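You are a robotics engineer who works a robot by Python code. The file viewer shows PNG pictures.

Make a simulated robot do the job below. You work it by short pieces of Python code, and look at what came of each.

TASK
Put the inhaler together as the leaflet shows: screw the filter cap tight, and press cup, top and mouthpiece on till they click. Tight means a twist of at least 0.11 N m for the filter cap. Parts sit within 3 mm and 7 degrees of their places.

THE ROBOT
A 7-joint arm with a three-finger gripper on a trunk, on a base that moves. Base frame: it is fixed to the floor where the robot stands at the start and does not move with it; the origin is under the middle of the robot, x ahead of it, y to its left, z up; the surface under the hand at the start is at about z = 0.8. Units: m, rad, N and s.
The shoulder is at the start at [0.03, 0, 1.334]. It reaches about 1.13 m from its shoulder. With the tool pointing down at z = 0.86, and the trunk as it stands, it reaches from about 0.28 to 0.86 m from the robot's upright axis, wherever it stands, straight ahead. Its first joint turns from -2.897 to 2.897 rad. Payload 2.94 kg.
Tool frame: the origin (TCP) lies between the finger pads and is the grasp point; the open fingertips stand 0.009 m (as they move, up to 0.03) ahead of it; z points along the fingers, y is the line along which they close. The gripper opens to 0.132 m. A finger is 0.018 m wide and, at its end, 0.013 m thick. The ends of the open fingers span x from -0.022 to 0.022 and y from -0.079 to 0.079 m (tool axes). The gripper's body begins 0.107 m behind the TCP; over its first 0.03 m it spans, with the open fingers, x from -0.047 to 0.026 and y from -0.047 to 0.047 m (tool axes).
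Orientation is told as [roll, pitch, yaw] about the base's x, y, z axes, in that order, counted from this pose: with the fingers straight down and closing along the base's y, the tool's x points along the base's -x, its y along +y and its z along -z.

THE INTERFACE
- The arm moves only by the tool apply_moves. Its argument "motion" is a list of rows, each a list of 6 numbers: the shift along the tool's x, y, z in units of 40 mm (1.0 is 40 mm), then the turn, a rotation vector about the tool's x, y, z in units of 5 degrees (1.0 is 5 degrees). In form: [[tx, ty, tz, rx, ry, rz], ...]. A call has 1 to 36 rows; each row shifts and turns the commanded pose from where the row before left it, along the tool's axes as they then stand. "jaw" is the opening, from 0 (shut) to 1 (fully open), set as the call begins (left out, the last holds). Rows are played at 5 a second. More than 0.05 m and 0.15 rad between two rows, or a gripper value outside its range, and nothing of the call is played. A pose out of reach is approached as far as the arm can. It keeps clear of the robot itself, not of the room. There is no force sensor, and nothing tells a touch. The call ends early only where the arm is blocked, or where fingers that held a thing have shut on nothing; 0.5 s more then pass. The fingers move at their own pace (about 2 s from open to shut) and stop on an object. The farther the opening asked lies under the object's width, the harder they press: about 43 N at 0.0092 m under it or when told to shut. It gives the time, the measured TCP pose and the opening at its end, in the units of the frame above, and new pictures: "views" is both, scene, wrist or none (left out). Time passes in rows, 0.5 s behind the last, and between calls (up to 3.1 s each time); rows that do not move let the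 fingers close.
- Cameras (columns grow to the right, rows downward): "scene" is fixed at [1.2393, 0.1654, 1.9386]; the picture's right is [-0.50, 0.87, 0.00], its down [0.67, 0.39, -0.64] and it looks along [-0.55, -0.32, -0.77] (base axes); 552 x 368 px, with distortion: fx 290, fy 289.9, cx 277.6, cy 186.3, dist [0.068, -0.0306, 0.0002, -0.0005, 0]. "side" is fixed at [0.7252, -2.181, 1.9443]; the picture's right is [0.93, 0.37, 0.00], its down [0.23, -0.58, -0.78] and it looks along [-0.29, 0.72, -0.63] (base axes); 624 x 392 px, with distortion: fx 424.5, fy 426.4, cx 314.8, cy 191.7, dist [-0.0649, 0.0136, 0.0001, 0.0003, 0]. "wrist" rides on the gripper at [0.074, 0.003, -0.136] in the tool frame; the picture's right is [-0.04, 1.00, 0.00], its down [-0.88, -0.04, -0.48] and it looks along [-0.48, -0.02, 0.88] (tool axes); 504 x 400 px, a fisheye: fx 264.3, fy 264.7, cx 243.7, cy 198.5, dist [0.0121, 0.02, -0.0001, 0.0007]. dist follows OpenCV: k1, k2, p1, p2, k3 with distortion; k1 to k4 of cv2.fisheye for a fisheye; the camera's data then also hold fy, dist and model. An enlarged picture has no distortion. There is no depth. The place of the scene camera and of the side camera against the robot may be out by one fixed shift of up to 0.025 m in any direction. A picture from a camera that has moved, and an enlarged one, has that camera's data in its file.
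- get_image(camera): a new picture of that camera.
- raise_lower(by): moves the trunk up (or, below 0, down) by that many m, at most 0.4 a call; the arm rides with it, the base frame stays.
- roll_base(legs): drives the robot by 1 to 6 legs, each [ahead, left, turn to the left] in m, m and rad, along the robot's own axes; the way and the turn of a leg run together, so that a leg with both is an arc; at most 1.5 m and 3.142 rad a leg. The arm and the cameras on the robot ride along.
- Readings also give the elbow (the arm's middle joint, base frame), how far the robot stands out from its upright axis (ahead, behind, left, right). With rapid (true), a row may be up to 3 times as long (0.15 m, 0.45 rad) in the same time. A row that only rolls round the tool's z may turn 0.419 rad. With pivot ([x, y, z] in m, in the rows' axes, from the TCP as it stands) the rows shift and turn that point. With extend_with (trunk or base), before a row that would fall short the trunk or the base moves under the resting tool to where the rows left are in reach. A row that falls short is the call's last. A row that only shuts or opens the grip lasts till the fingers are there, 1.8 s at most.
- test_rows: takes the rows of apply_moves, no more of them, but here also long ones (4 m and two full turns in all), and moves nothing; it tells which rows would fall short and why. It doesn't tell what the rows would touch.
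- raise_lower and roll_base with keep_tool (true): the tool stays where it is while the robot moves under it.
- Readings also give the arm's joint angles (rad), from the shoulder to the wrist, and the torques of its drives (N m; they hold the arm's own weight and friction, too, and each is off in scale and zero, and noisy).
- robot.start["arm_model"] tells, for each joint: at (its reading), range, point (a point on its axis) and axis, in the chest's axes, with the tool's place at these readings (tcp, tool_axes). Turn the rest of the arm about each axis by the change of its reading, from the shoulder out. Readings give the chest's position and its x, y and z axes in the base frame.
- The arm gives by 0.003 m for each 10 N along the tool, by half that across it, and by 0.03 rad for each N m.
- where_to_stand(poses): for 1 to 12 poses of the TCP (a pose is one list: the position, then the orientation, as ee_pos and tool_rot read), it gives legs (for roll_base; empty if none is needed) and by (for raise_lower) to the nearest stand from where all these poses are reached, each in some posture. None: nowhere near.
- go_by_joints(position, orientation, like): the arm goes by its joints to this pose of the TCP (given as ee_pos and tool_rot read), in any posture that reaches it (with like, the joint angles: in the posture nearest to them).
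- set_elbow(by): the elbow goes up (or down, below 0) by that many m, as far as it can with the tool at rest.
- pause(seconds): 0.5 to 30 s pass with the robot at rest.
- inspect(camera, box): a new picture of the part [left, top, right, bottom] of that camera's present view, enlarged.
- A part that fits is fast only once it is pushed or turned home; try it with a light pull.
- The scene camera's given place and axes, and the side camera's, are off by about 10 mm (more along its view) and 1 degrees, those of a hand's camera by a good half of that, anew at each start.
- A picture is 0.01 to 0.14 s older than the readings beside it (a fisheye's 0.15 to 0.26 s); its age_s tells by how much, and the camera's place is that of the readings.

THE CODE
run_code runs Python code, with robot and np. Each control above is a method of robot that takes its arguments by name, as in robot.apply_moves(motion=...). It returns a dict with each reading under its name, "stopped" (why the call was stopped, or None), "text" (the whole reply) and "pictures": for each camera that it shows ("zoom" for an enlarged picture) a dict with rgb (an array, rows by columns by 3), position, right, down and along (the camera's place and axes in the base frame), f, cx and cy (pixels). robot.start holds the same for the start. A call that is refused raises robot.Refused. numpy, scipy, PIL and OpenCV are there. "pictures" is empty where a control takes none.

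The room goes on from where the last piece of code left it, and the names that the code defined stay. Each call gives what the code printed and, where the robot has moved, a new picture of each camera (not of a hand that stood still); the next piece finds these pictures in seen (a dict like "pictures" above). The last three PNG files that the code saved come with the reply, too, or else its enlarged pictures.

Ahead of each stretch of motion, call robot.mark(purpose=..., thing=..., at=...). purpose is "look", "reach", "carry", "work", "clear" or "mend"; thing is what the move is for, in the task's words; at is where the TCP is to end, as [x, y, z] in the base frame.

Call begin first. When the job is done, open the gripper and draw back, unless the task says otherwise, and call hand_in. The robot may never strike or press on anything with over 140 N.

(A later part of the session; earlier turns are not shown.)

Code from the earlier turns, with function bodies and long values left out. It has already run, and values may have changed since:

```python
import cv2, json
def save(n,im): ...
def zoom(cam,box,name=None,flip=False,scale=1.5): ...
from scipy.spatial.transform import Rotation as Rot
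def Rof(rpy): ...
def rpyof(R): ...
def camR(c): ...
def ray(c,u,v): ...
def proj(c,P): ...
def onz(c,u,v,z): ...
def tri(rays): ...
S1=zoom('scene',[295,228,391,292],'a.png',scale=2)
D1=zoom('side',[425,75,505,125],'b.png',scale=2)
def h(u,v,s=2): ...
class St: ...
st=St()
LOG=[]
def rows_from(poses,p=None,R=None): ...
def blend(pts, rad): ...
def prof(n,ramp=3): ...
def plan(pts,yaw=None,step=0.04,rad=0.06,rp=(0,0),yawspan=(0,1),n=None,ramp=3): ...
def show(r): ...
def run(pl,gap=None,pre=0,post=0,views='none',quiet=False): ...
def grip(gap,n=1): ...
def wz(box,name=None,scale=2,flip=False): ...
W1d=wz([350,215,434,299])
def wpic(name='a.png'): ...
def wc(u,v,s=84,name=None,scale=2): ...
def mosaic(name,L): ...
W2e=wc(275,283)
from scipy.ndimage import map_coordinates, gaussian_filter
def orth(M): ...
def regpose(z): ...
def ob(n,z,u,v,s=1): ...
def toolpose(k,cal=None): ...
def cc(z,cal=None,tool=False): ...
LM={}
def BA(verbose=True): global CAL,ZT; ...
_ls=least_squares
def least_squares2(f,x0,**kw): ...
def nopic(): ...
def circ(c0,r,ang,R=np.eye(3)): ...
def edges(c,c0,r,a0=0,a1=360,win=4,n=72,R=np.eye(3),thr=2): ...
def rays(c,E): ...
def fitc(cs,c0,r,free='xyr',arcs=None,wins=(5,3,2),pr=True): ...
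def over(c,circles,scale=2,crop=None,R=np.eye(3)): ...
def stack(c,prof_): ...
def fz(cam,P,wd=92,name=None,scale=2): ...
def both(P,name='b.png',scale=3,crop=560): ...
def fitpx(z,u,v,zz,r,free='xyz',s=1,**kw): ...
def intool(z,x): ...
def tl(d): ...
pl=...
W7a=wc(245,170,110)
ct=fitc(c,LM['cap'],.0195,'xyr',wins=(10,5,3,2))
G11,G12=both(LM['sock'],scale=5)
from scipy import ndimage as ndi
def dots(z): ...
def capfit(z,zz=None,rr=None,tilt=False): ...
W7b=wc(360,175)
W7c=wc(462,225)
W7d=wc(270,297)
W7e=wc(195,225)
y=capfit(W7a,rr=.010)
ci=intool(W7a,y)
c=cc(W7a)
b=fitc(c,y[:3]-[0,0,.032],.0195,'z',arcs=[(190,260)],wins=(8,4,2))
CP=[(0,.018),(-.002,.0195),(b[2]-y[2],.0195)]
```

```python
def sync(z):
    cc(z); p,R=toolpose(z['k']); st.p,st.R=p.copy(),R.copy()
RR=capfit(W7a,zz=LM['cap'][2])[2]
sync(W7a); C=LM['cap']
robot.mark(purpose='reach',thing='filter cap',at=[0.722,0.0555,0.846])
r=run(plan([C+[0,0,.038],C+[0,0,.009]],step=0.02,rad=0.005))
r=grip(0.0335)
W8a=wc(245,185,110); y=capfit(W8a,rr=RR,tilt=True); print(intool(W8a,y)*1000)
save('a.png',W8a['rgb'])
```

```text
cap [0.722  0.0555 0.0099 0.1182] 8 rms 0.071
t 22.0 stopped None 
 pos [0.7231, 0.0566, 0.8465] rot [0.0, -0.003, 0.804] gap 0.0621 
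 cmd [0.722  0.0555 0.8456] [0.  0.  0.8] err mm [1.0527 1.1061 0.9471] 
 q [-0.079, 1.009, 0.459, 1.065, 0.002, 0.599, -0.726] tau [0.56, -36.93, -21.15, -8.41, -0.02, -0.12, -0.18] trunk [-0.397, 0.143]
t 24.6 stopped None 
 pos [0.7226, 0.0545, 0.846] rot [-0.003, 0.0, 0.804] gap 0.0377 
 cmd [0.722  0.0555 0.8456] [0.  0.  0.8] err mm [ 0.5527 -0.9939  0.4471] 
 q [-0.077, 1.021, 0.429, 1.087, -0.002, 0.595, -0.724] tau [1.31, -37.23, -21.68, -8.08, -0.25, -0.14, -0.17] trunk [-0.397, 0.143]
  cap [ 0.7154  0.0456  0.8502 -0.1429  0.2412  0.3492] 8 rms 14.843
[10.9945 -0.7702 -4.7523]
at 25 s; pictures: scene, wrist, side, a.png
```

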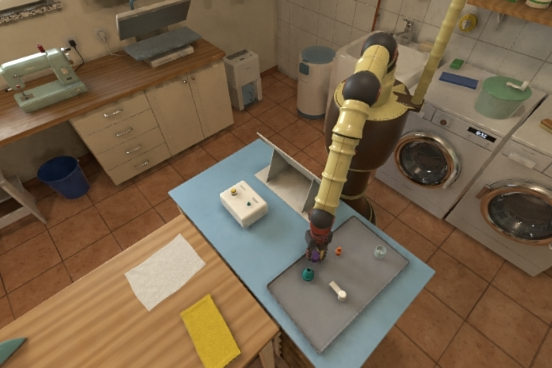

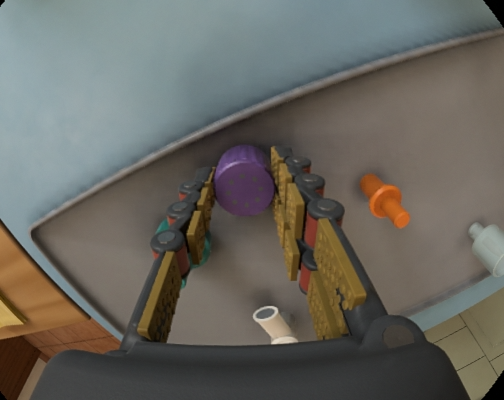

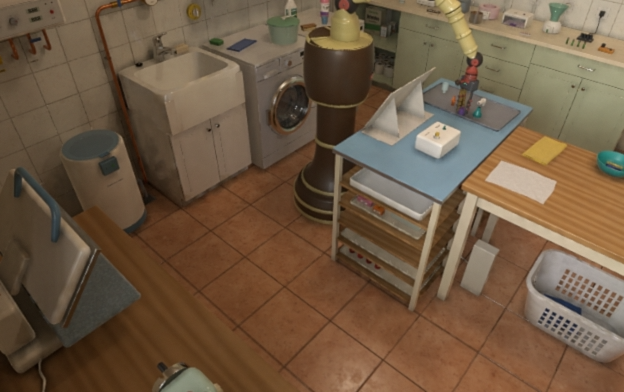

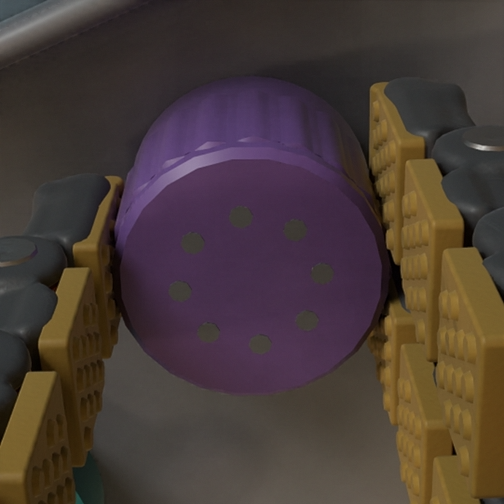

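```python
def dots(z):
    im=gaussian_filter(z['rgb'].astype(float),(.7,.7,0)); pur=((im[...,0]+im[...,2])/2-im[...,1])/(im.mean(2)+5)
    m=pur>0.17; lab,n=ndi.label(m); big=lab==(1+np.argmax(ndi.sum(m,lab,range(1,n+1))))
    holes=ndi.binary_fill_holes(big)&~big; lab,n=ndi.label(holes); a=ndi.sum(holes,lab,range(1,n+1)); md=ndi.median(pur,lab,range(1,n+1))
    idx=[i+1 for i in np.argsort(-a) if a[i]>60 and md[i]<0.03][:8]
    return np.array(ndi.center_of_mass(holes,lab,idx))[:,::-1]
y=capfit(W8a,rr=RR,tilt=True); cin=intool(W8a,y); print(cin*1000)
assert np.linalg.norm(cin[:2])<.002
robot.mark(purpose='carry',thing='filter cap',at=[0.6374,-0.3906,0.93])
S=LM['sock']; T=S-Rof([0,0,2.3])@np.r_[cin[:2],0]
pl=plan([(0.722,0.0555,0.94),(0.70,-0.15,0.99),(T[0],T[1],0.99),(T[0],T[1],0.96)],yaw=2.3,step=0.042,rad=[.05,.08,.02],yawspan=(.06,.97))
print(len(pl[0]),robot.test_rows(motion=rows_from(pl[0]))['text'])
r=run(pl); w=wpic(None)
W9a=wc(245,175,110,'a.png'); y=capfit(W9a,rr=RR,tilt=True); print(intool(W9a,y)*1000); G13,G14=both(LM['sock']+[0,0,.02])
```

```text
cap [ 0.7218  0.0535  0.8362  0.1175  0.0012 -0.0019] 8 rms 0.044
[0.8501 0.171  9.3349]
16 every row is in reach
t 29.0 stopped None 
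 pos [0.6385, -0.3938, 0.958] rot [0.002, -0.003, 2.299] gap 0.0377 
 cmd [ 0.637  -0.3898  0.96  ] [0.  0.  2.3] err mm [ 1.5156 -3.9539 -2.    ] 
 q [0.574, 0.899, 0.379, 1.093, -0.002, 0.77, -2.875] tau [0.04, -36.24, -24.14, -10.3, -0.11, 0.12, -0.21] trunk [-0.397, 0.143]
mount [ 0.0744  0.0004 -0.135 ] vs cmd [ 0.0788  0.0017 -0.1328]
  cap [ 0.6401 -0.3939  0.9481  0.0432 -0.0012  0.011 ] 8 rms 0.053
[0.8365 0.1733 9.4611]
at 29 s; pictures: scene, wrist, side, a.png, b.png
```

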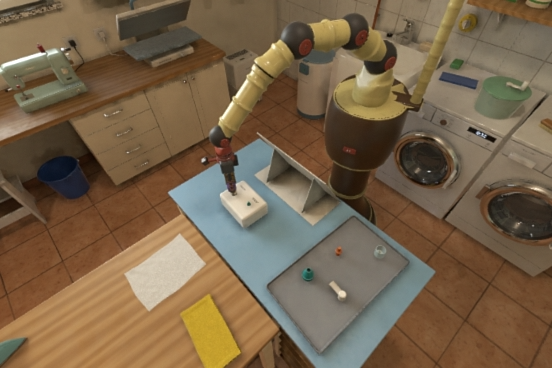

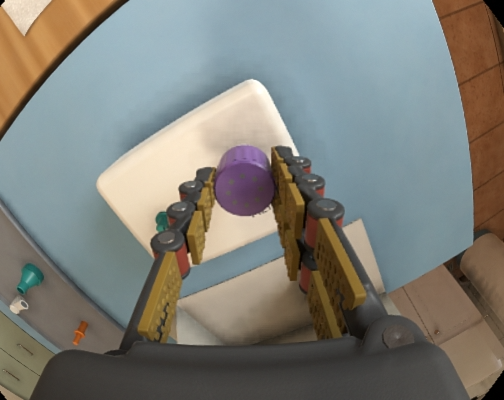

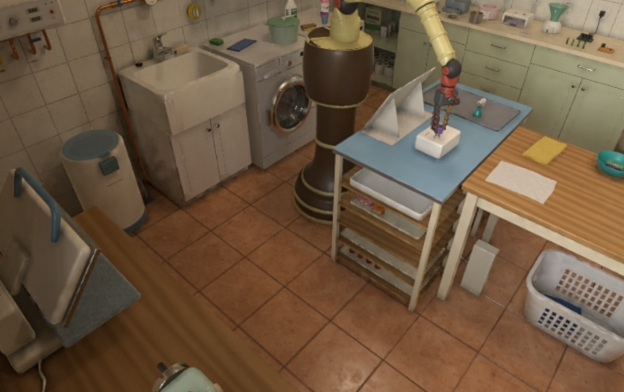

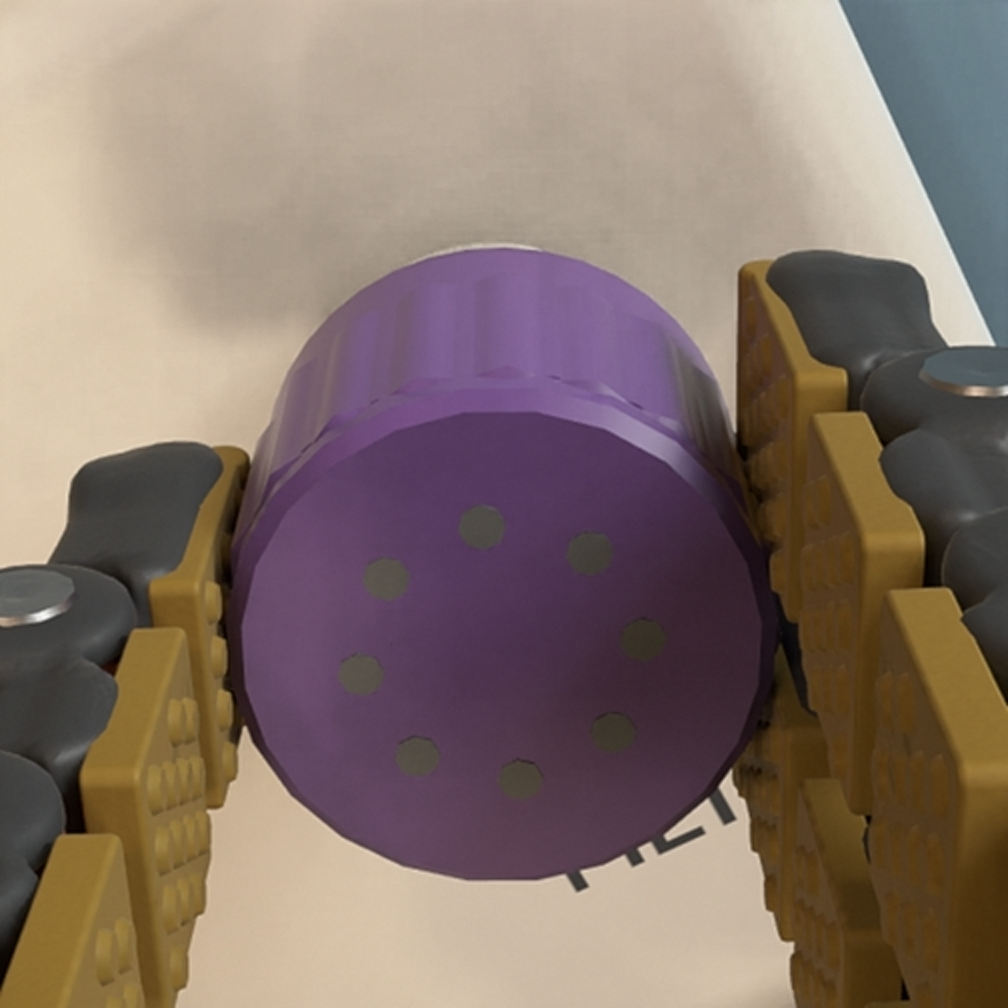

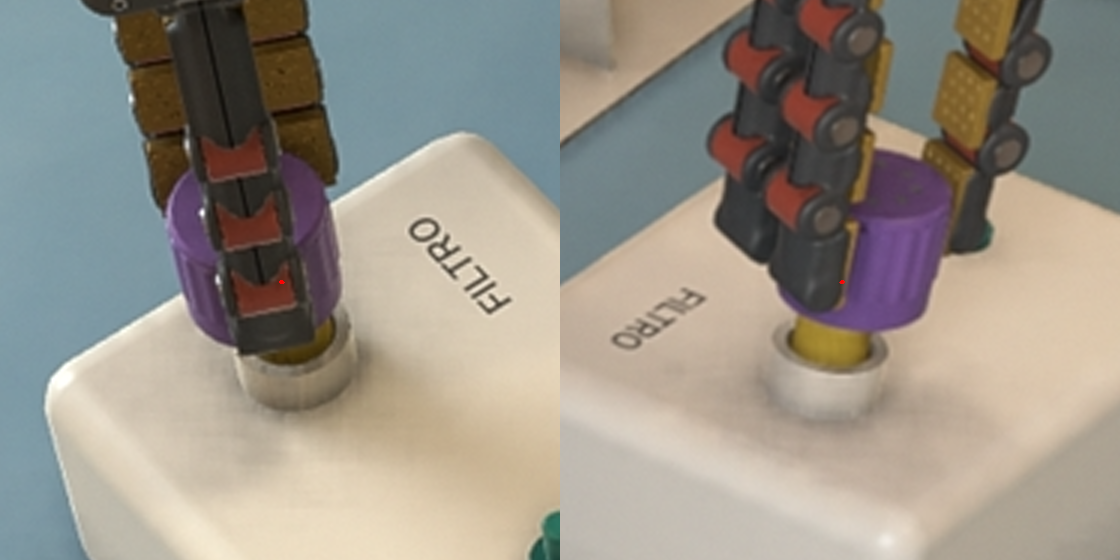

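```python
def hullpts(c,x,prof_,n=90):
    P=np.vstack([proj(c,circ(np.array(x[:3])+[0,0,dz],r_,np.linspace(0,2*np.pi,n,endpoint=False))) for dz,r_ in prof_]).astype(np.float64)
    from scipy.spatial import ConvexHull
    H=ConvexHull(P); return P[H.vertices],H.equations
def fitsil(cs,x0,prof_,score,thr,free='xyz',wins=(6,3,2),grow=True):
    x=np.r_[np.array(x0[:3],float),0.]; idx=['xyz'.index(k) for k in free]+([3] if grow else [])
    Es=[]
    for c in cs:
        s=score(c['rgb'].astype(float)); s4=cv2.resize(s,None,fx=4,fy=4,interpolation=cv2.INTER_CUBIC)
        cn,_=cv2.findContours((s4>thr).astype(np.uint8),cv2.RETR_LIST,cv2.CHAIN_APPROX_NONE)
        Es.append((np.vstack([k[:,0] for k in cn])[::2]+.5)/4-.5)
    def dist(c,xx,E):
        eq=hullpts(c,xx,[(a,b+xx[3]) for a,b in prof_])[1]; return (E@eq[:,:2].T+eq[:,2]).max(1)
    for w in wins:
        Ek=[E[np.abs(dist(c,x,E))<w] for c,E in zip(cs,Es)]
        def f(y):
            xx=x.copy(); xx[idx]=y/1000; return np.concatenate([dist(c,xx,E) for c,E in zip(cs,Ek)])
        s=_ls(f,x[idx]*1000,loss='cauchy',f_scale=w/5,diff_step=None); x[idx]=s.x/1000
    print('  sil',x*1000,[len(e) for e in Ek],round(float(np.median(np.abs(s.fun))),2)); return x
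purple=lambda im:(np.minimum(im[...,0],im[...,2])-im[...,1])
cs=[cc(G13),cc(G14)]
CP=[(0,.018),(-.002,.019),(-.004,.0195),(-.027,.0195),(-.032,.019)]
xc=fitsil(cs,y[:3],CP,purple,10)
sk=fitc([cc(G11),cc(G12)],LM['sock']-[0,0,.014],.015,'xyz',arcs=[(-40,130),(190,350)],wins=(3,2))
c=cc(W9a); sw=fitc(c,LM['sock']-[0,0,.014],.015,'xy',arcs=[(-75,-22)],wins=(8,3,2))
print('cap by wrist',y[:3]*1000)
mosaic('a.png',[over(k,stack(xc,CP)+[sk],5,504) for k in cs]+[over(c,[sw],3,504),over(cc(G12),[sk],8,504)])
```

```text
sil [ 640.8784 -394.5596  948.5051   -0.066 ] [264, 249] 0.36
  circle [ 638.0206 -390.9206  883.0279   15.    ] n 123 med px 0.3
  circle [ 636.5958 -389.6987  882.6051   15.    ] n 66 med px 0.41
cap by wrist [ 640.0948 -393.9393  948.0857]
at 29 s; pictures: a.png
```

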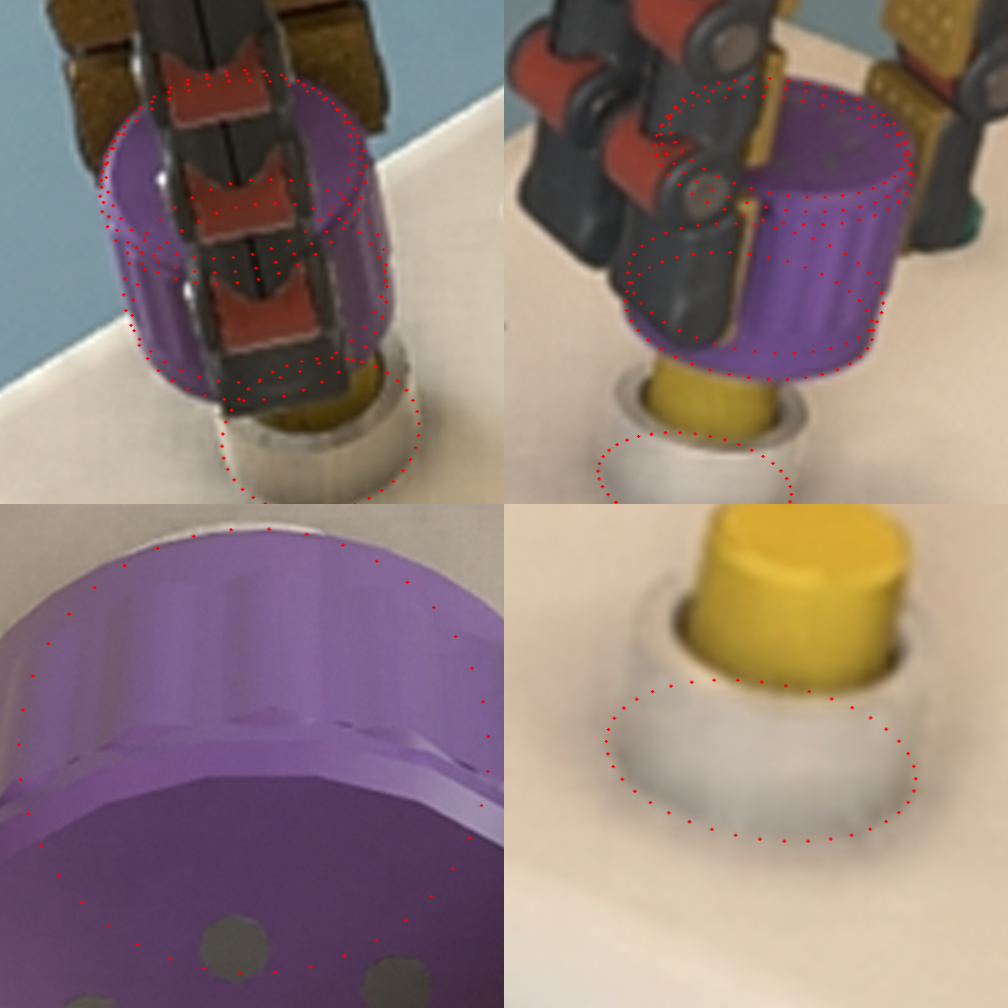

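```python
sync(W9a)
def wd(d): return st.p+np.array(d,float)/1000
r=run(plan([wd([-2.9,3.8,-5]),wd([-2.9,3.8,-17.5])],step=0.008,rad=0.002))
def capcheck():
    global Wc,Ga,Gb,yc,xc
    Wc=wc(245,175,110); yc=capfit(Wc,rr=RR,tilt=True); print(' in tool',intool(Wc,yc)*1000,'phase in tool',np.degrees((yc[3]-rpyof(toolpose(Wc['k'])[1])[2])%(np.pi/4)))
    Ga,Gb=both(LM['sock']+[0,0,.01],'a.png'); xc=fitsil([cc(Ga),cc(Gb)],yc[:3],CP,purple,10)
capcheck()
```

```text
t 30.3 stopped None 
 pos [0.6367, -0.3882, 0.9406] rot [-0.006, -0.003, 2.298] gap 0.0377 
 cmd [ 0.6368 -0.3894  0.94  ] [0.  0.  2.3] err mm [-0.1086  1.2083  0.5508] 
 q [0.574, 0.909, 0.393, 1.096, 0.01, 0.738, -2.883] tau [0.18, -36.71, -23.44, -10.4, -0.23, -0.17, -0.21] trunk [-0.397, 0.143]
  cap [ 0.6368 -0.3894  0.9309  0.0433  0.005   0.004 ] 8 rms 0.049
 in tool [0.8359 0.174  9.4657] phase in tool 5.718562084386797
  sil [ 637.5734 -389.8109  931.2004    0.0045] [249, 256] 0.56
at 30 s; pictures: scene, wrist, side, a.png
```

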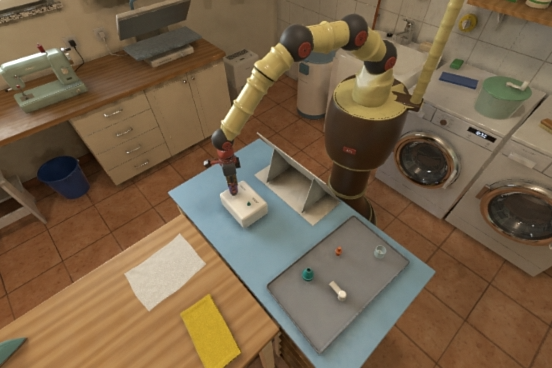

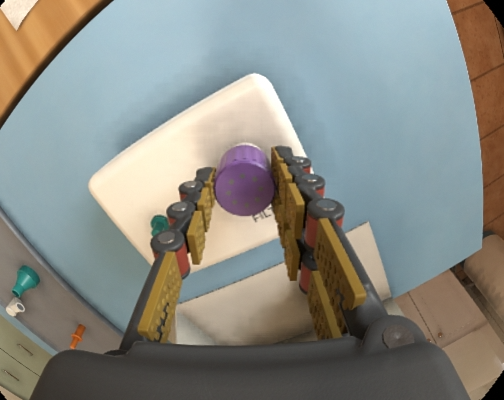

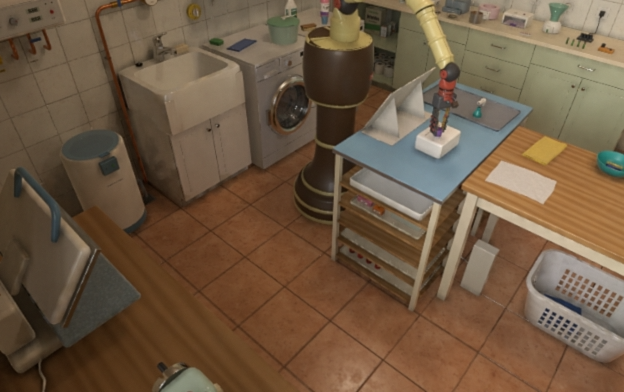

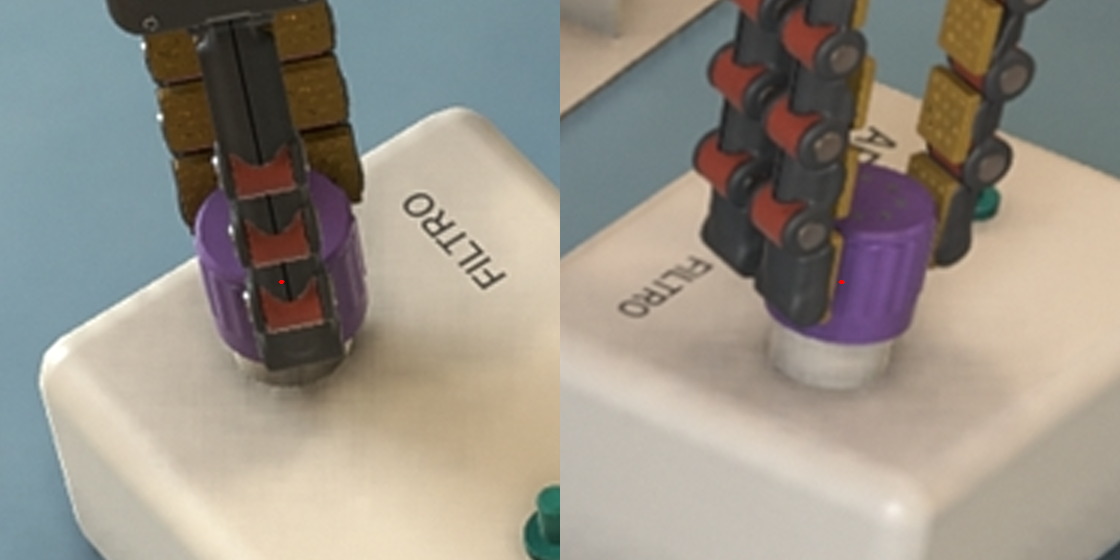

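```python
print([robot.get_image(camera='wrist').get('joint torques') for i in range(2)])
r=run(plan([wd([.4,-.7,-2]),wd([.4,-.7,-14])],step=0.005,rad=0.001))
capcheck()
```

```text
[None, None]
t 31.6 stopped None 
 pos [0.6365, -0.3903, 0.9316] rot [-0.005, 0.002, 2.299] gap 0.0377 
 cmd [ 0.6372 -0.3901  0.926 ] [0.  0.  2.3] err mm [-0.7086 -0.1917  5.5508] 
 q [0.574, 0.932, 0.391, 1.079, 0.005, 0.733, -2.88] tau [-0.99, -30.8, -19.83, -8.57, 0.2, -0.99, -0.05] trunk [-0.397, 0.143]
  cap [ 0.6372 -0.3911  0.9221  0.0424 -0.0022  0.0025] 8 rms 0.054
 in tool [0.9761 0.1708 9.3106] phase in tool 5.624706420068619
  sil [ 637.9518 -391.179   922.0396    0.1643] [193, 255] 0.46
at 32 s; pictures: scene, wrist, side, a.png
```

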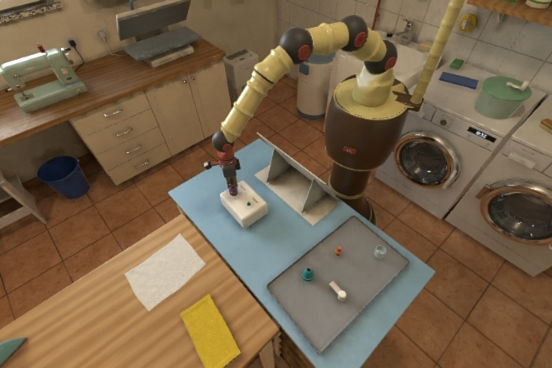

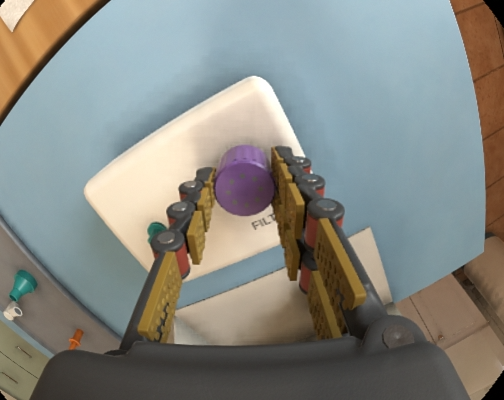

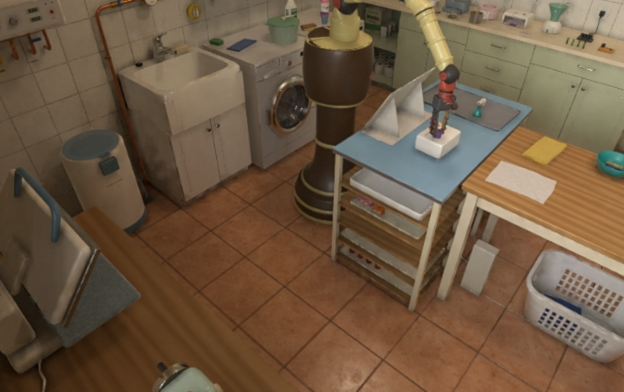

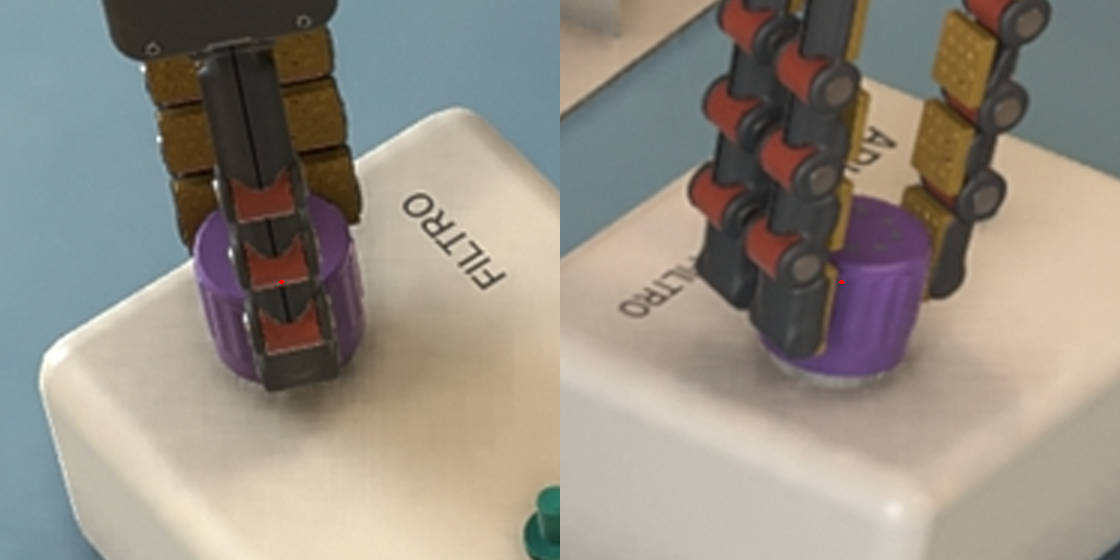

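```python
robot.mark(purpose='work',thing='filter cap',at=[0.637,-0.390,0.926])
def screw(ang,dz,piv=(0.0009,0.0002,0.0),per=0.145):
    n=int(np.ceil(abs(ang)/per)); piv=np.array(piv); poses=[]; c0=st.p+st.R@piv
    for i in range(1,n+1):
        Q=Rot.from_rotvec([0,0,-ang*i/n]).as_matrix()@st.R; poses.append((c0+[0,0,-dz*i/n]-Q@piv,Q))
    return run((poses,st.yaw-ang))
def compcheck():
    # compressor shift against the picture taken before the cap went on
    out=[]
    for ref in (G11,G12):
        z=zoom(ref['cam'],ref['box']); c=cc(ref)
        for P in CPTS:
            u,v=np.round(proj(c,np.array(P))).astype(int); a=cv2.cvtColor(ref['rgb'],cv2.COLOR_RGB2GRAY); b=cv2.cvtColor(z['rgb'],cv2.COLOR_RGB2GRAY)
            m=cv2.matchTemplate(b[max(v-30,0):v+31,u-30:u+31],a[v-14:v+15,u-14:u+15],cv2.TM_CCOEFF_NORMED); j=np.unravel_index(m.argmax(),m.shape); out.append((int(j[1]-16),int(j[0]-16),round(float(m.max()),2)))
    print(out)
r=screw(3.14,0.0015); capcheck()
```

```text
t 36.4 stopped None 
 pos [0.6376, -0.3915, 0.9301] rot [-0.001, -0.008, -0.837] gap 0.0377 
 cmd [ 0.6381 -0.3917  0.9245] [ 0.    0.   -0.84] err mm [-0.5109  0.2163  5.5508] 
 q [0.572, 0.934, 0.4, 1.068, -0.003, 0.73, 0.269] tau [-2.11, -31.0, -19.19, -8.16, 0.73, -0.71, -0.13] trunk [-0.397, 0.143]
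  cap [ 0.6373 -0.3911  0.9208  0.0464  0.0005 -0.0075] 8 rms 0.048
 in tool [0.924  0.1302 9.1305] phase in tool 5.614185449267792
  sil [ 637.5145 -390.4488  919.8792    0.526 ] [20, 261] 0.29
at 36 s; pictures: scene, wrist, side, a.png
```

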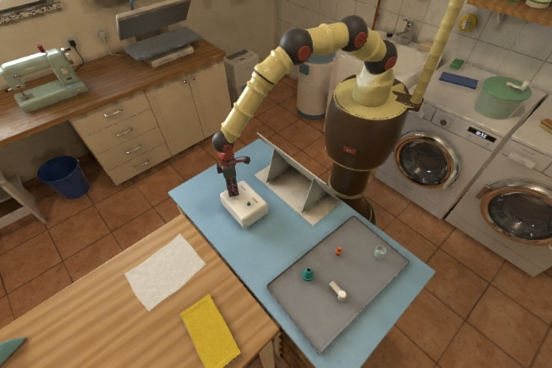

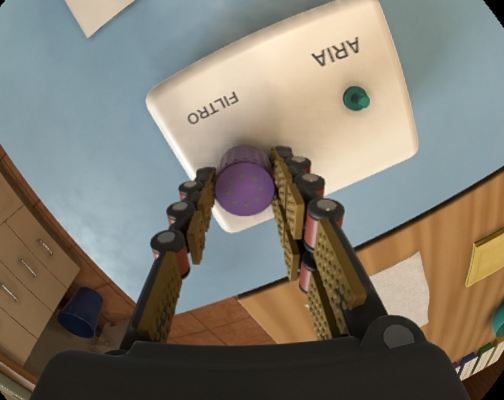

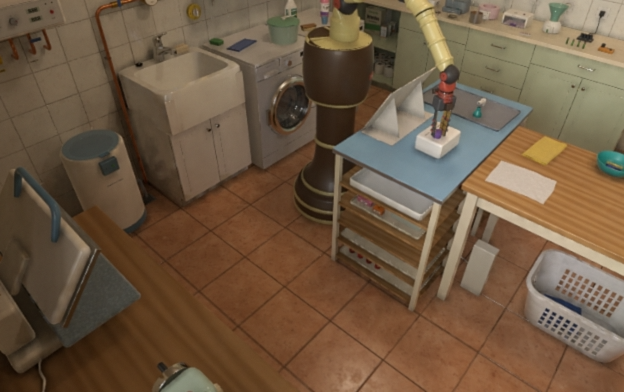

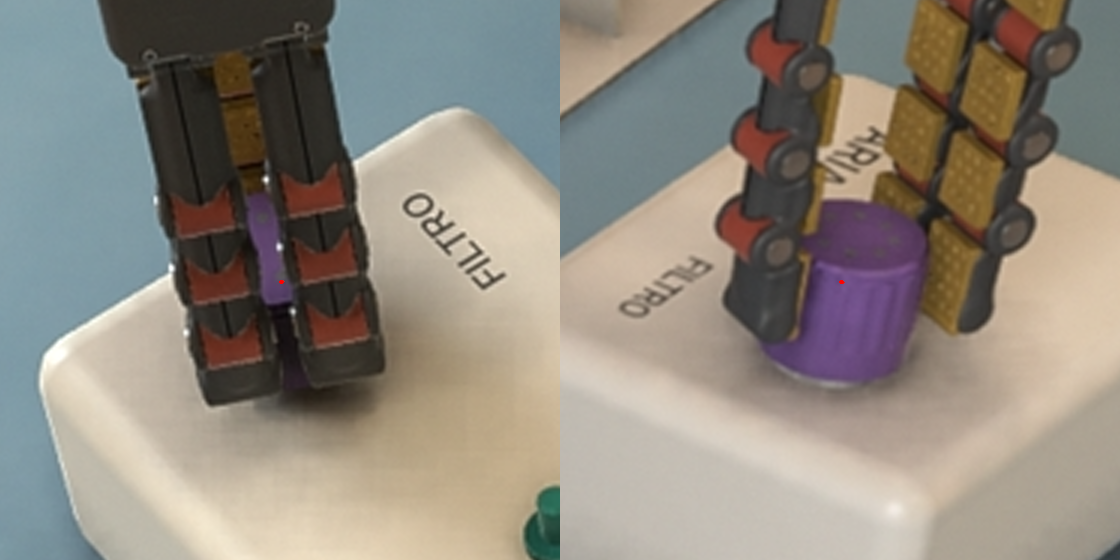

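```python
green=lambda im:(im[...,1]-im[...,0])
NP=[(0,.0035),(-.001,.0045),(-.0135,.009),(-.0175,.009)]
def nozcheck():
    a,b=fz('scene',LM['noz']),fz('side',LM['noz']); return fitsil([cc(a),cc(b)],LM['noz'],NP,green,15,free='xy',wins=(12,4,2),grow=False)
n0=nozcheck()
r=screw(1.6,0.0008); capcheck(); n1=nozcheck()
```

```text
sil [ 658.3255 -298.2957  900.2294    0.    ] [126, 0] 0.63
t 39.3 stopped None 
 pos [0.6363, -0.3907, 0.9297] rot [-0.004, -0.001, -2.434] gap 0.0377 
 cmd [ 0.6368 -0.3913  0.9237] [ 0.    0.   -2.44] err mm [-0.5425  0.6408  5.9508] 
 q [0.576, 0.953, 0.372, 1.077, 0.002, 0.74, 1.859] tau [-1.7, -31.0, -17.37, -9.49, 0.33, -1.67, -0.11] trunk [-0.397, 0.143]
  cap [ 0.6379 -0.3901  0.9201  0.016  -0.0005  0.0017] 8 rms 0.041
 in tool [1.0499 0.1546 8.9466] phase in tool 5.390984703110968
  sil [ 637.623  -391.0942  919.2005   -0.3143] [216, 230] 0.3
  sil [ 658.3366 -298.2396  900.2294    0.    ] [130, 0] 0.41
at 39 s; pictures: scene, wrist, side, a.png
```

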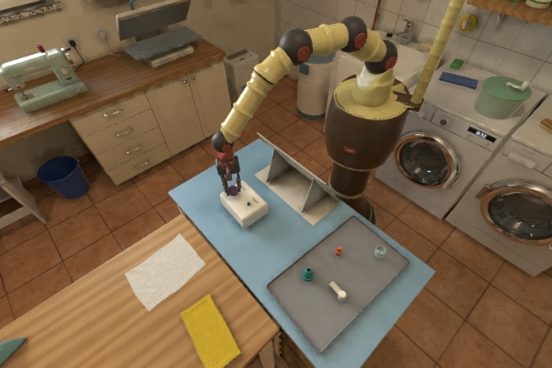

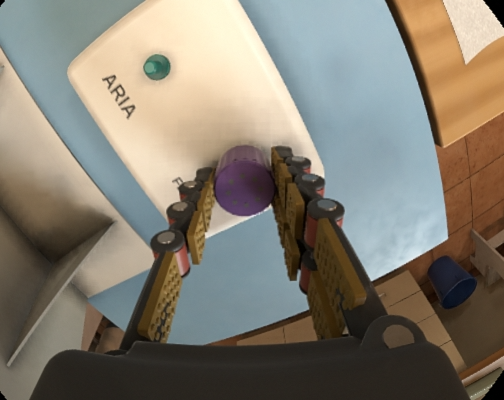

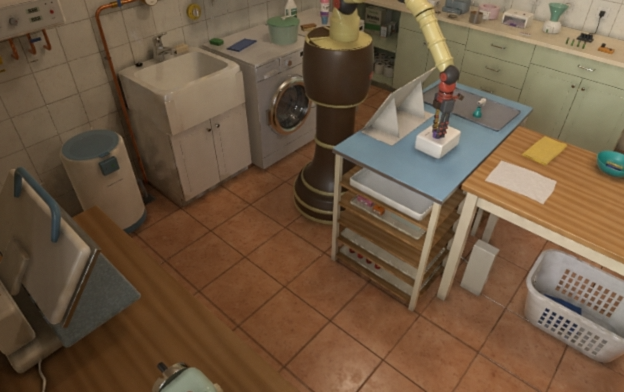

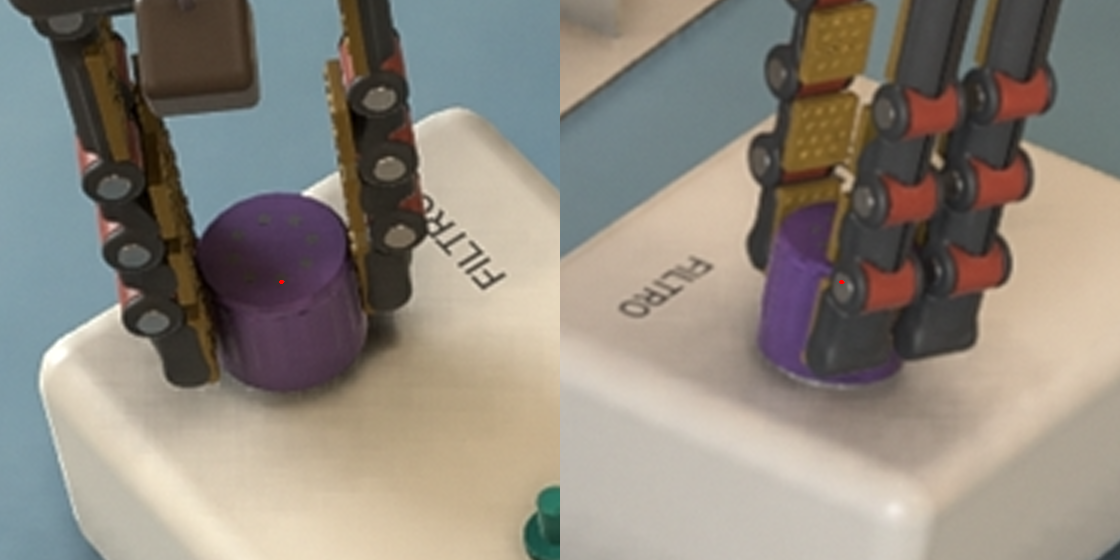

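```python
def phase(): return np.degrees((yc[3]-rpyof(toolpose(Wc['k'])[1])[2])%(np.pi/4))
def tighten(nsteps,a=0.36):
    ph0=phase()
    for i in range(nsteps):
        r=screw(a,0.003*a/6.283); capcheck(); n1=nozcheck()
        dp=(phase()-ph0+22.5)%45-22.5
        if r['stopped'] or r['joint torques'][6]>0.06 or abs(dp)>1.5 or np.linalg.norm(n1[:2]-n0[:2])>0.001: print('STOP',dp); return True
    return False
tighten(3)
```

```text
t 40.2 stopped None 
 pos [0.6361, -0.3903, 0.9294] rot [-0.001, 0.005, -2.795] gap 0.0377 
 cmd [ 0.6367 -0.391   0.9236] [ 0.   0.  -2.8] err mm [-0.6441  0.7257  5.8227] 
 q [0.576, 0.946, 0.375, 1.087, 0.009, 0.73, 2.213] tau [-2.32, -31.0, -19.07, -8.16, 0.38, -0.78, -0.16] trunk [-0.397, 0.143]
  cap [ 0.6373 -0.3906  0.92   -0.3464 -0.0029 -0.0004] 8 rms 0.098
 in tool [0.9439 0.1531 9.0218] phase in tool 5.335600702577079
  sil [ 637.6397 -391.009   918.685    -0.6906] [213, 190] 0.36
  sil [ 658.352  -298.279   900.2294    0.    ] [130, 21] 0.63
t 41.2 stopped None 
 pos [0.6353, -0.391, 0.9297] rot [-0.002, 0.004, 3.125] gap 0.0377 
 cmd [ 0.6368 -0.3907  0.9234] [0.     0.     3.1232] err mm [-1.4629 -0.3039  6.2946] 
 q [0.576, 0.946, 0.377, 1.086, 0.007, 0.728, 2.578] tau [-2.64, -29.53, -18.01, -7.27, 0.26, -0.73, -0.15] trunk [-0.397, 0.143]
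  cap [ 0.637  -0.3911  0.92    0.0771 -0.0029  0.0088] 8 rms 0.054
 in tool [1.0492 0.1612 8.8654] phase in tool 5.308722247632426
  sil [ 637.7033 -391.1311  918.7146   -0.2251] [232, 108] 0.22
  sil [ 658.9874 -297.114   900.2294    0.    ] [139, 85] 0.94
STOP -0.08226245547854205
at 41 s; pictures: scene, wrist, side, a.png
```

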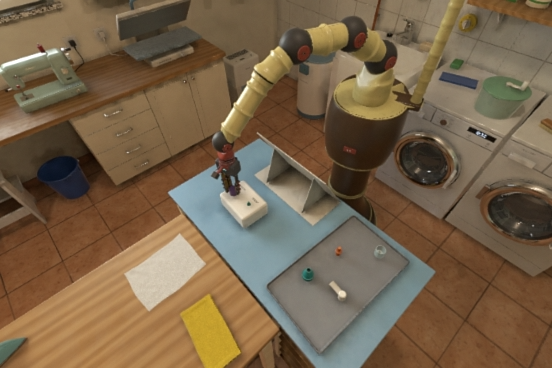

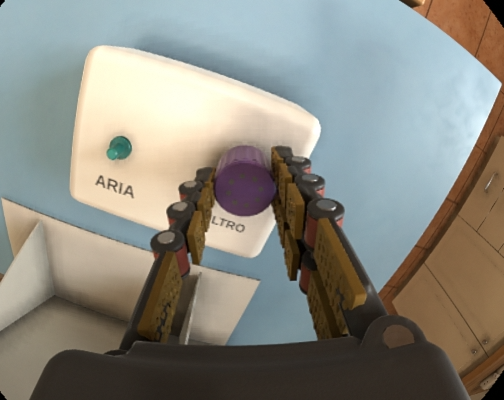

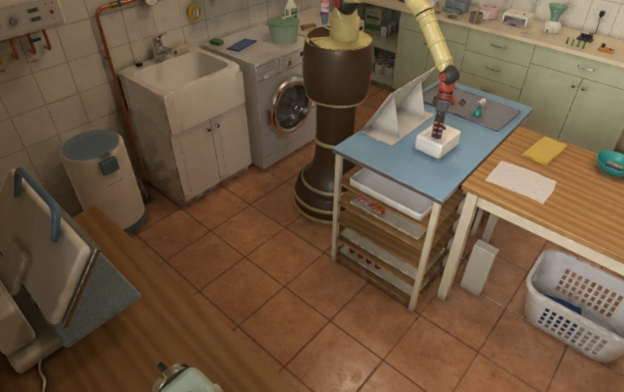

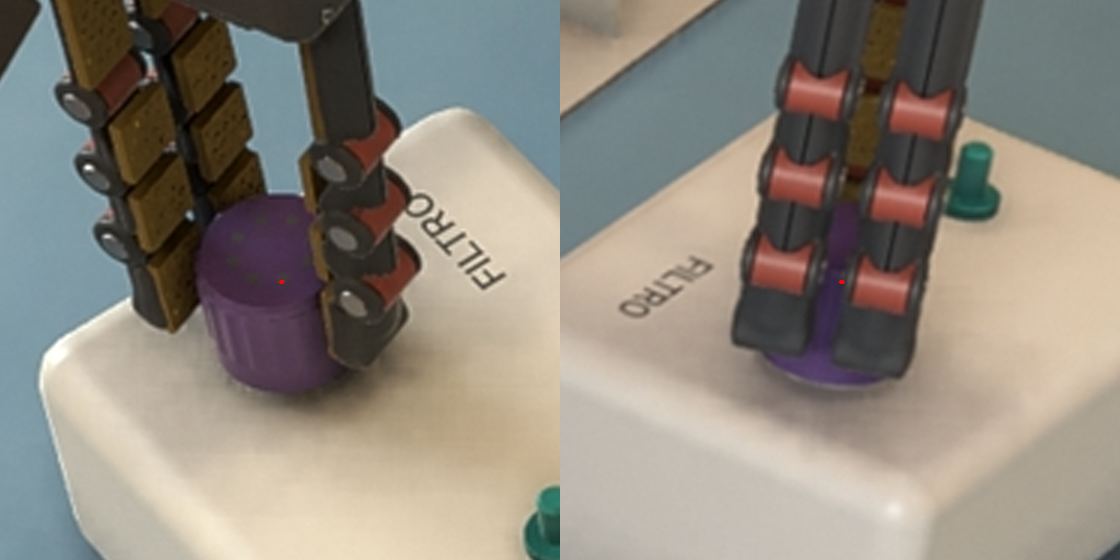

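```python
def nozcheck():
    a=fz('scene',LM['noz']); c=cc(a); m=green(a['rgb'].astype(float))>30; m&=a['rgb'][...,0]<70; lab,n=ndi.label(m); u0=proj(c,LM['noz'])
    cm=np.array(ndi.center_of_mass(m,lab,range(1,n+1)))[:,::-1]; ar=ndi.sum(m,lab,range(1,n+1)); d=np.linalg.norm(cm-u0,axis=1)+1e3*(ar<80)
    P=onz(c,*cm[d.argmin()],.89); print('  outlet',P*1000,ar[d.argmin()]); return P
n0=nozcheck(); tighten(1)
```

```text
outlet [ 661.1927 -296.01    890.    ] 371.0
t 42.2 stopped None 
 pos [0.6355, -0.3907, 0.9296] rot [-0.004, 0.003, 2.769] gap 0.0377 
 cmd [ 0.6369 -0.3904  0.9232] [0.     0.     2.7632] err mm [-1.3966 -0.3057  6.3665] 
 q [0.574, 0.948, 0.377, 1.082, 0.005, 0.73, 2.936] tau [-1.1, -30.74, -19.19, -8.54, 0.35, -1.65, -0.07] trunk [-0.397, 0.143]
  cap [ 0.6374 -0.391   0.92   -0.2806  0.0041  0.0024] 8 rms 0.055
 in tool [1.0138 0.1595 8.8894] phase in tool 5.257937230261995
  sil [ 637.9257 -391.4961  918.8926   -0.0127] [194, 224] 0.26
  outlet [ 661.1374 -296.0223  890.    ] 370.0
at 42 s; pictures: scene, wrist, side, a.png
```

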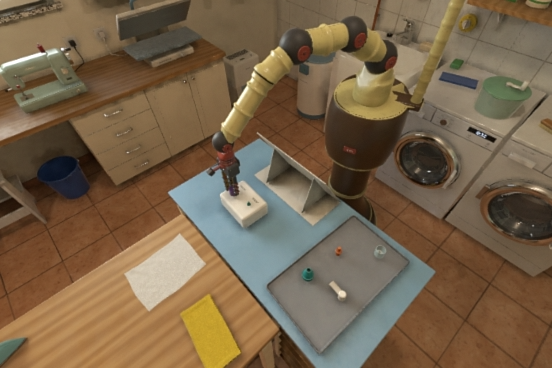

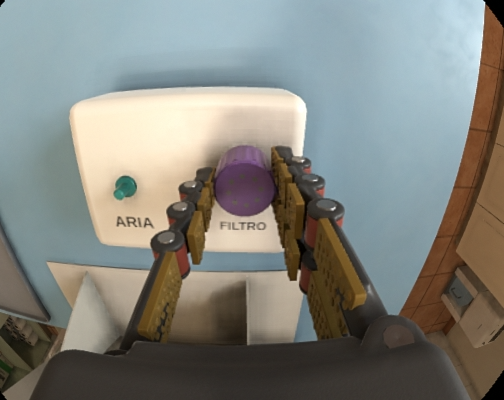

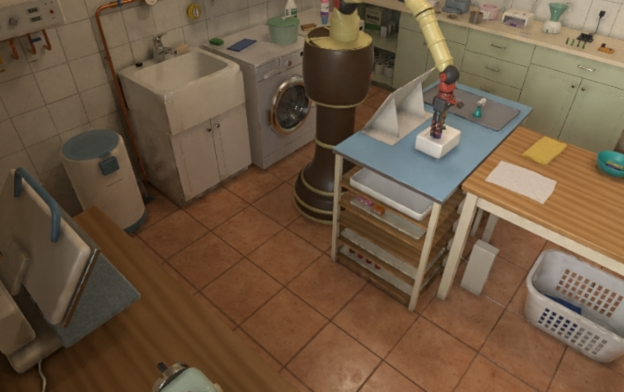

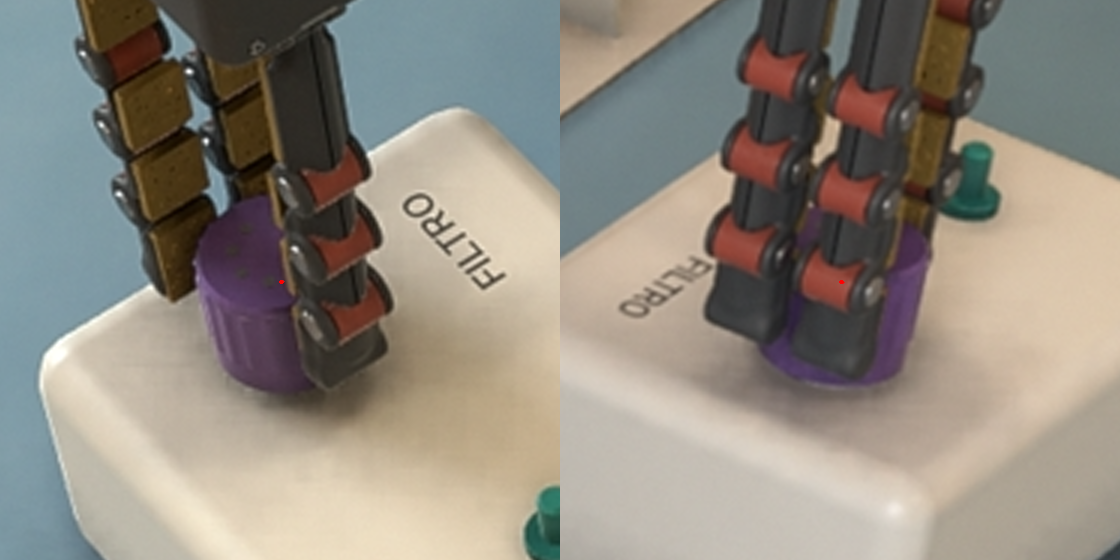

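```python
def rollto(yaw,gap=None,pre=0):
    n=int(np.ceil(abs(yaw-st.yaw)/0.40))+1; u=prof(n,2)
    while np.diff(np.r_[0,u]).max()*abs(yaw-st.yaw)>0.41: n+=1; u=prof(n,2)
    rows=[[0.]*6]*pre+[[0,0,0,0,0,float(np.degrees(-(yaw-st.yaw)*d)/5)] for d in np.diff(np.r_[0,u])]
    r=robot.apply_moves(motion=rows,jaw=gap/0.132)
    st.R=st.R@Rot.from_rotvec([0,0,-(yaw-st.yaw)]).as_matrix(); st.yaw=yaw; st.last=r; LOG.append((st.p.copy(),st.R.copy(),r)); show(r); return r
r=rollto(1.9,0.052,pre=1); capcheck()
```

```text
t 46.4 stopped None 
 pos [0.6376, -0.3893, 0.9221] rot [-0.003, 0.002, 1.9] gap 0.0523 
 cmd [ 0.6369 -0.3904  0.9232] [0.  0.  1.9] err mm [ 0.7034  1.0943 -1.1335] 
 q [0.572, 0.934, 0.407, 1.075, 0.002, 0.717, -2.477] tau [1.12, -37.45, -22.66, -9.94, -0.13, -0.16, -0.08] trunk [-0.397, 0.143]
  cap [ 0.6378 -0.3915  0.9194 -0.2828  0.0038  0.0011] 8 rms 0.03
 in tool [1.8711 0.2456 2.5262] phase in tool 9.88129626921559
  sil [ 638.5449 -392.2653  920.5064   -0.3965] [165, 360] 0.37
at 46 s; pictures: scene, wrist, side, a.png
```

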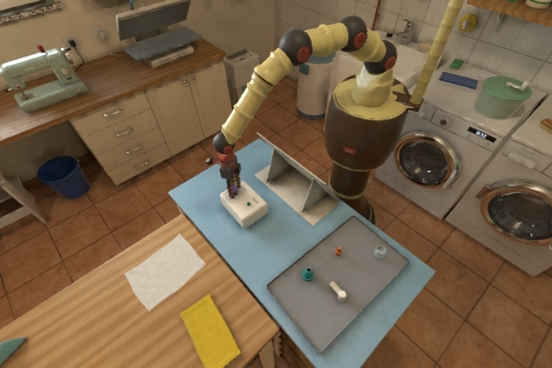

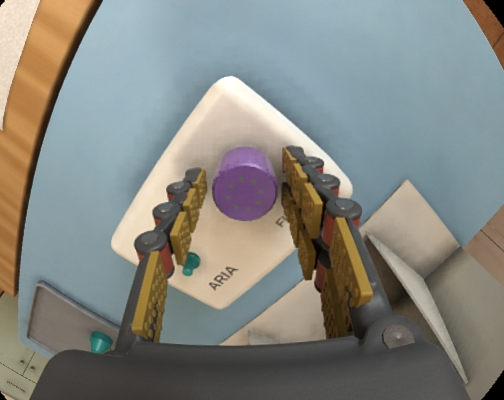

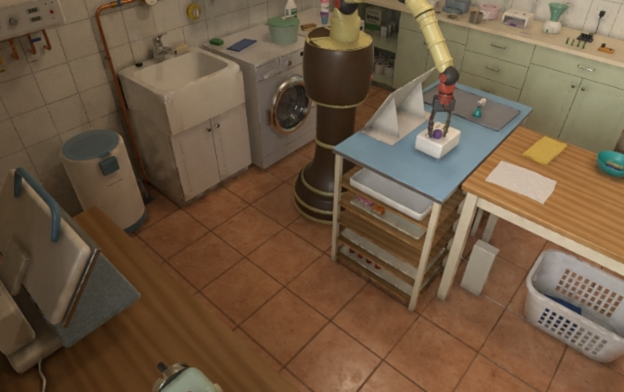

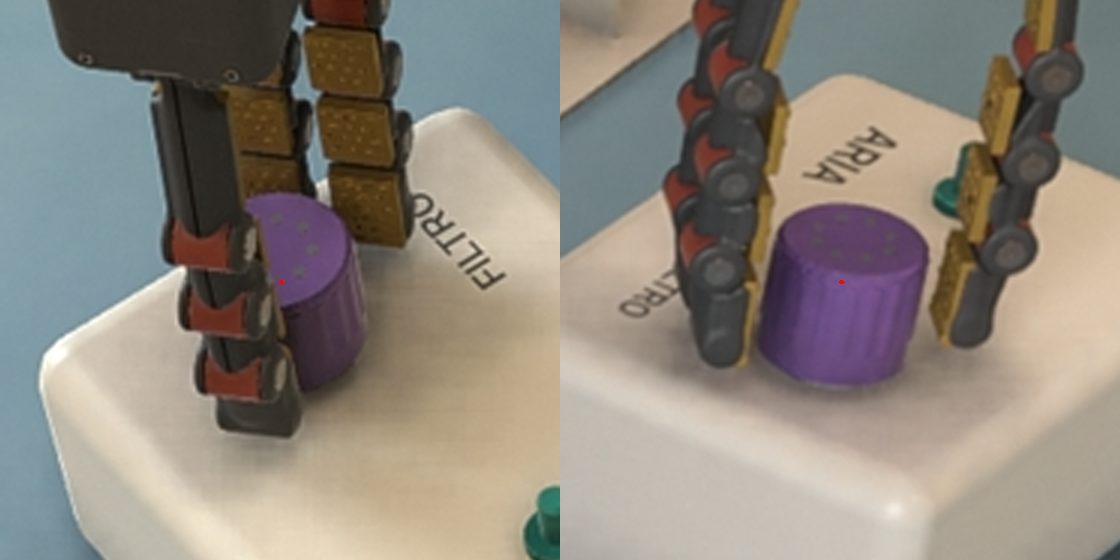

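```python
r=run(plan([tl([1.4,0,-2])],n=1),gap=0.0348,post=4); capcheck()
pv=intool(Wc,yc)
def tighten(nsteps,a=0.43,first=0):
    ph0=phase()
    for i in range(nsteps):
        r=screw(a,0.003*a/6.283+(first if i==0 else 0),piv=(pv[0],pv[1],0)); capcheck(); n1=nozcheck()
        dp=(phase()-ph0+22.5)%45-22.5
        if r['stopped'] or r['joint torques'][6]>0.04 or abs(dp)>1.5 or np.linalg.norm(n1[:2]-n0[:2])>0.001: print('STOP',dp); return True
    return False
assert st.last['finger_gap']<0.039
tighten(6,first=0.003)
```

```text
t 47.5 stopped None 
 pos [0.6359, -0.3906, 0.9243] rot [-0.001, 0.0, 1.9] gap 0.0384 
 cmd [ 0.6373 -0.3917  0.9252] [0.  0.  1.9] err mm [-1.4492  1.1191 -0.9335] 
 q [0.574, 0.935, 0.403, 1.07, 0.002, 0.726, -2.475] tau [-0.89, -37.03, -23.73, -10.88, -0.01, -0.24, -0.16] trunk [-0.397, 0.143]
  cap [ 0.6371 -0.3916  0.919  -0.2798 -0.0002  0.0038] 8 rms 0.048
 in tool [ 1.0048 -0.0934  4.7182] phase in tool 10.095193978579664
  sil [ 637.9946 -392.5497  919.7667    0.3909] [174, 254] 0.44
t 48.5 stopped None 
 pos [0.6363, -0.3909, 0.924] rot [0.001, -0.003, 1.466] gap 0.0384 
 cmd [ 0.6378 -0.3916  0.922 ] [0.   0.   1.47] err mm [-1.4707  0.7307  1.9718] 
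 q [0.574, 0.946, 0.398, 1.059, 0.005, 0.737, -2.042] tau [-0.46, -33.39, -21.84, -9.98, -0.34, -0.73, -0.16] trunk [-0.397, 0.143]
  cap [ 0.6369 -0.3919  0.9189  0.0758  0.0034  0.0026] 8 rms 0.04
 in tool [0.7804 0.0545 4.8536] phase in tool 10.32163687704724
  sil [ 638.2027 -391.1699  919.4971   -0.2774] [189, 330] 0.5
  outlet [ 661.1186 -295.9852  890.    ] 374.0
t 49.6 stopped None 
 pos [0.6371, -0.3906, 0.924] rot [0.005, -0.001, 1.04] gap 0.0381 
 cmd [ 0.6382 -0.3917  0.9218] [0.   0.   1.04] err mm [-1.0906  1.126   2.1771] 
 q [0.574, 0.948, 0.398, 1.058, 0.002, 0.738, -1.613] tau [-0.76, -34.2, -20.12, -9.07, 0.15, -0.93, -0.29] trunk [-0.397, 0.143]
  cap [ 0.6374 -0.3915  0.9198 -0.3306  0.0036  0.0029] 8 rms 0.044
 in tool [ 0.3394 -0.0379  4.5063] phase in tool 11.468285192355683
  sil [ 638.0523 -390.891   919.0361   -0.2084] [213, 263] 0.28
  outlet [ 661.1412 -296.0082  890.    ] 370.0
t 50.6 stopped None 
 pos [0.6369, -0.3908, 0.9235] rot [0.003, -0.005, 0.611] gap 0.0381 
 cmd [ 0.6385 -0.392   0.9216] [0.   0.   0.61] err mm [-1.6326  1.1876  1.8825] 
 q [0.576, 0.96, 0.37, 1.079, 0.01, 0.728, -1.194] tau [-0.64, -34.9, -20.74, -11.8, 0.07, -1.25, -0.09] trunk [-0.397, 0.143]
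  cap [ 0.6376 -0.3909  0.9189  0.0318  0.     -0.0059] 8 rms 0.056
 in tool [0.1909 0.0755 3.9476] phase in tool 11.831049221530446
  sil [ 637.7552 -390.6535  918.7739   -0.4174] [255, 212] 0.33
  outlet [ 661.2191 -296.0075  890.    ] 371.0
STOP 1.7358552429507839
at 51 s; pictures: scene, wrist, side, a.png
```

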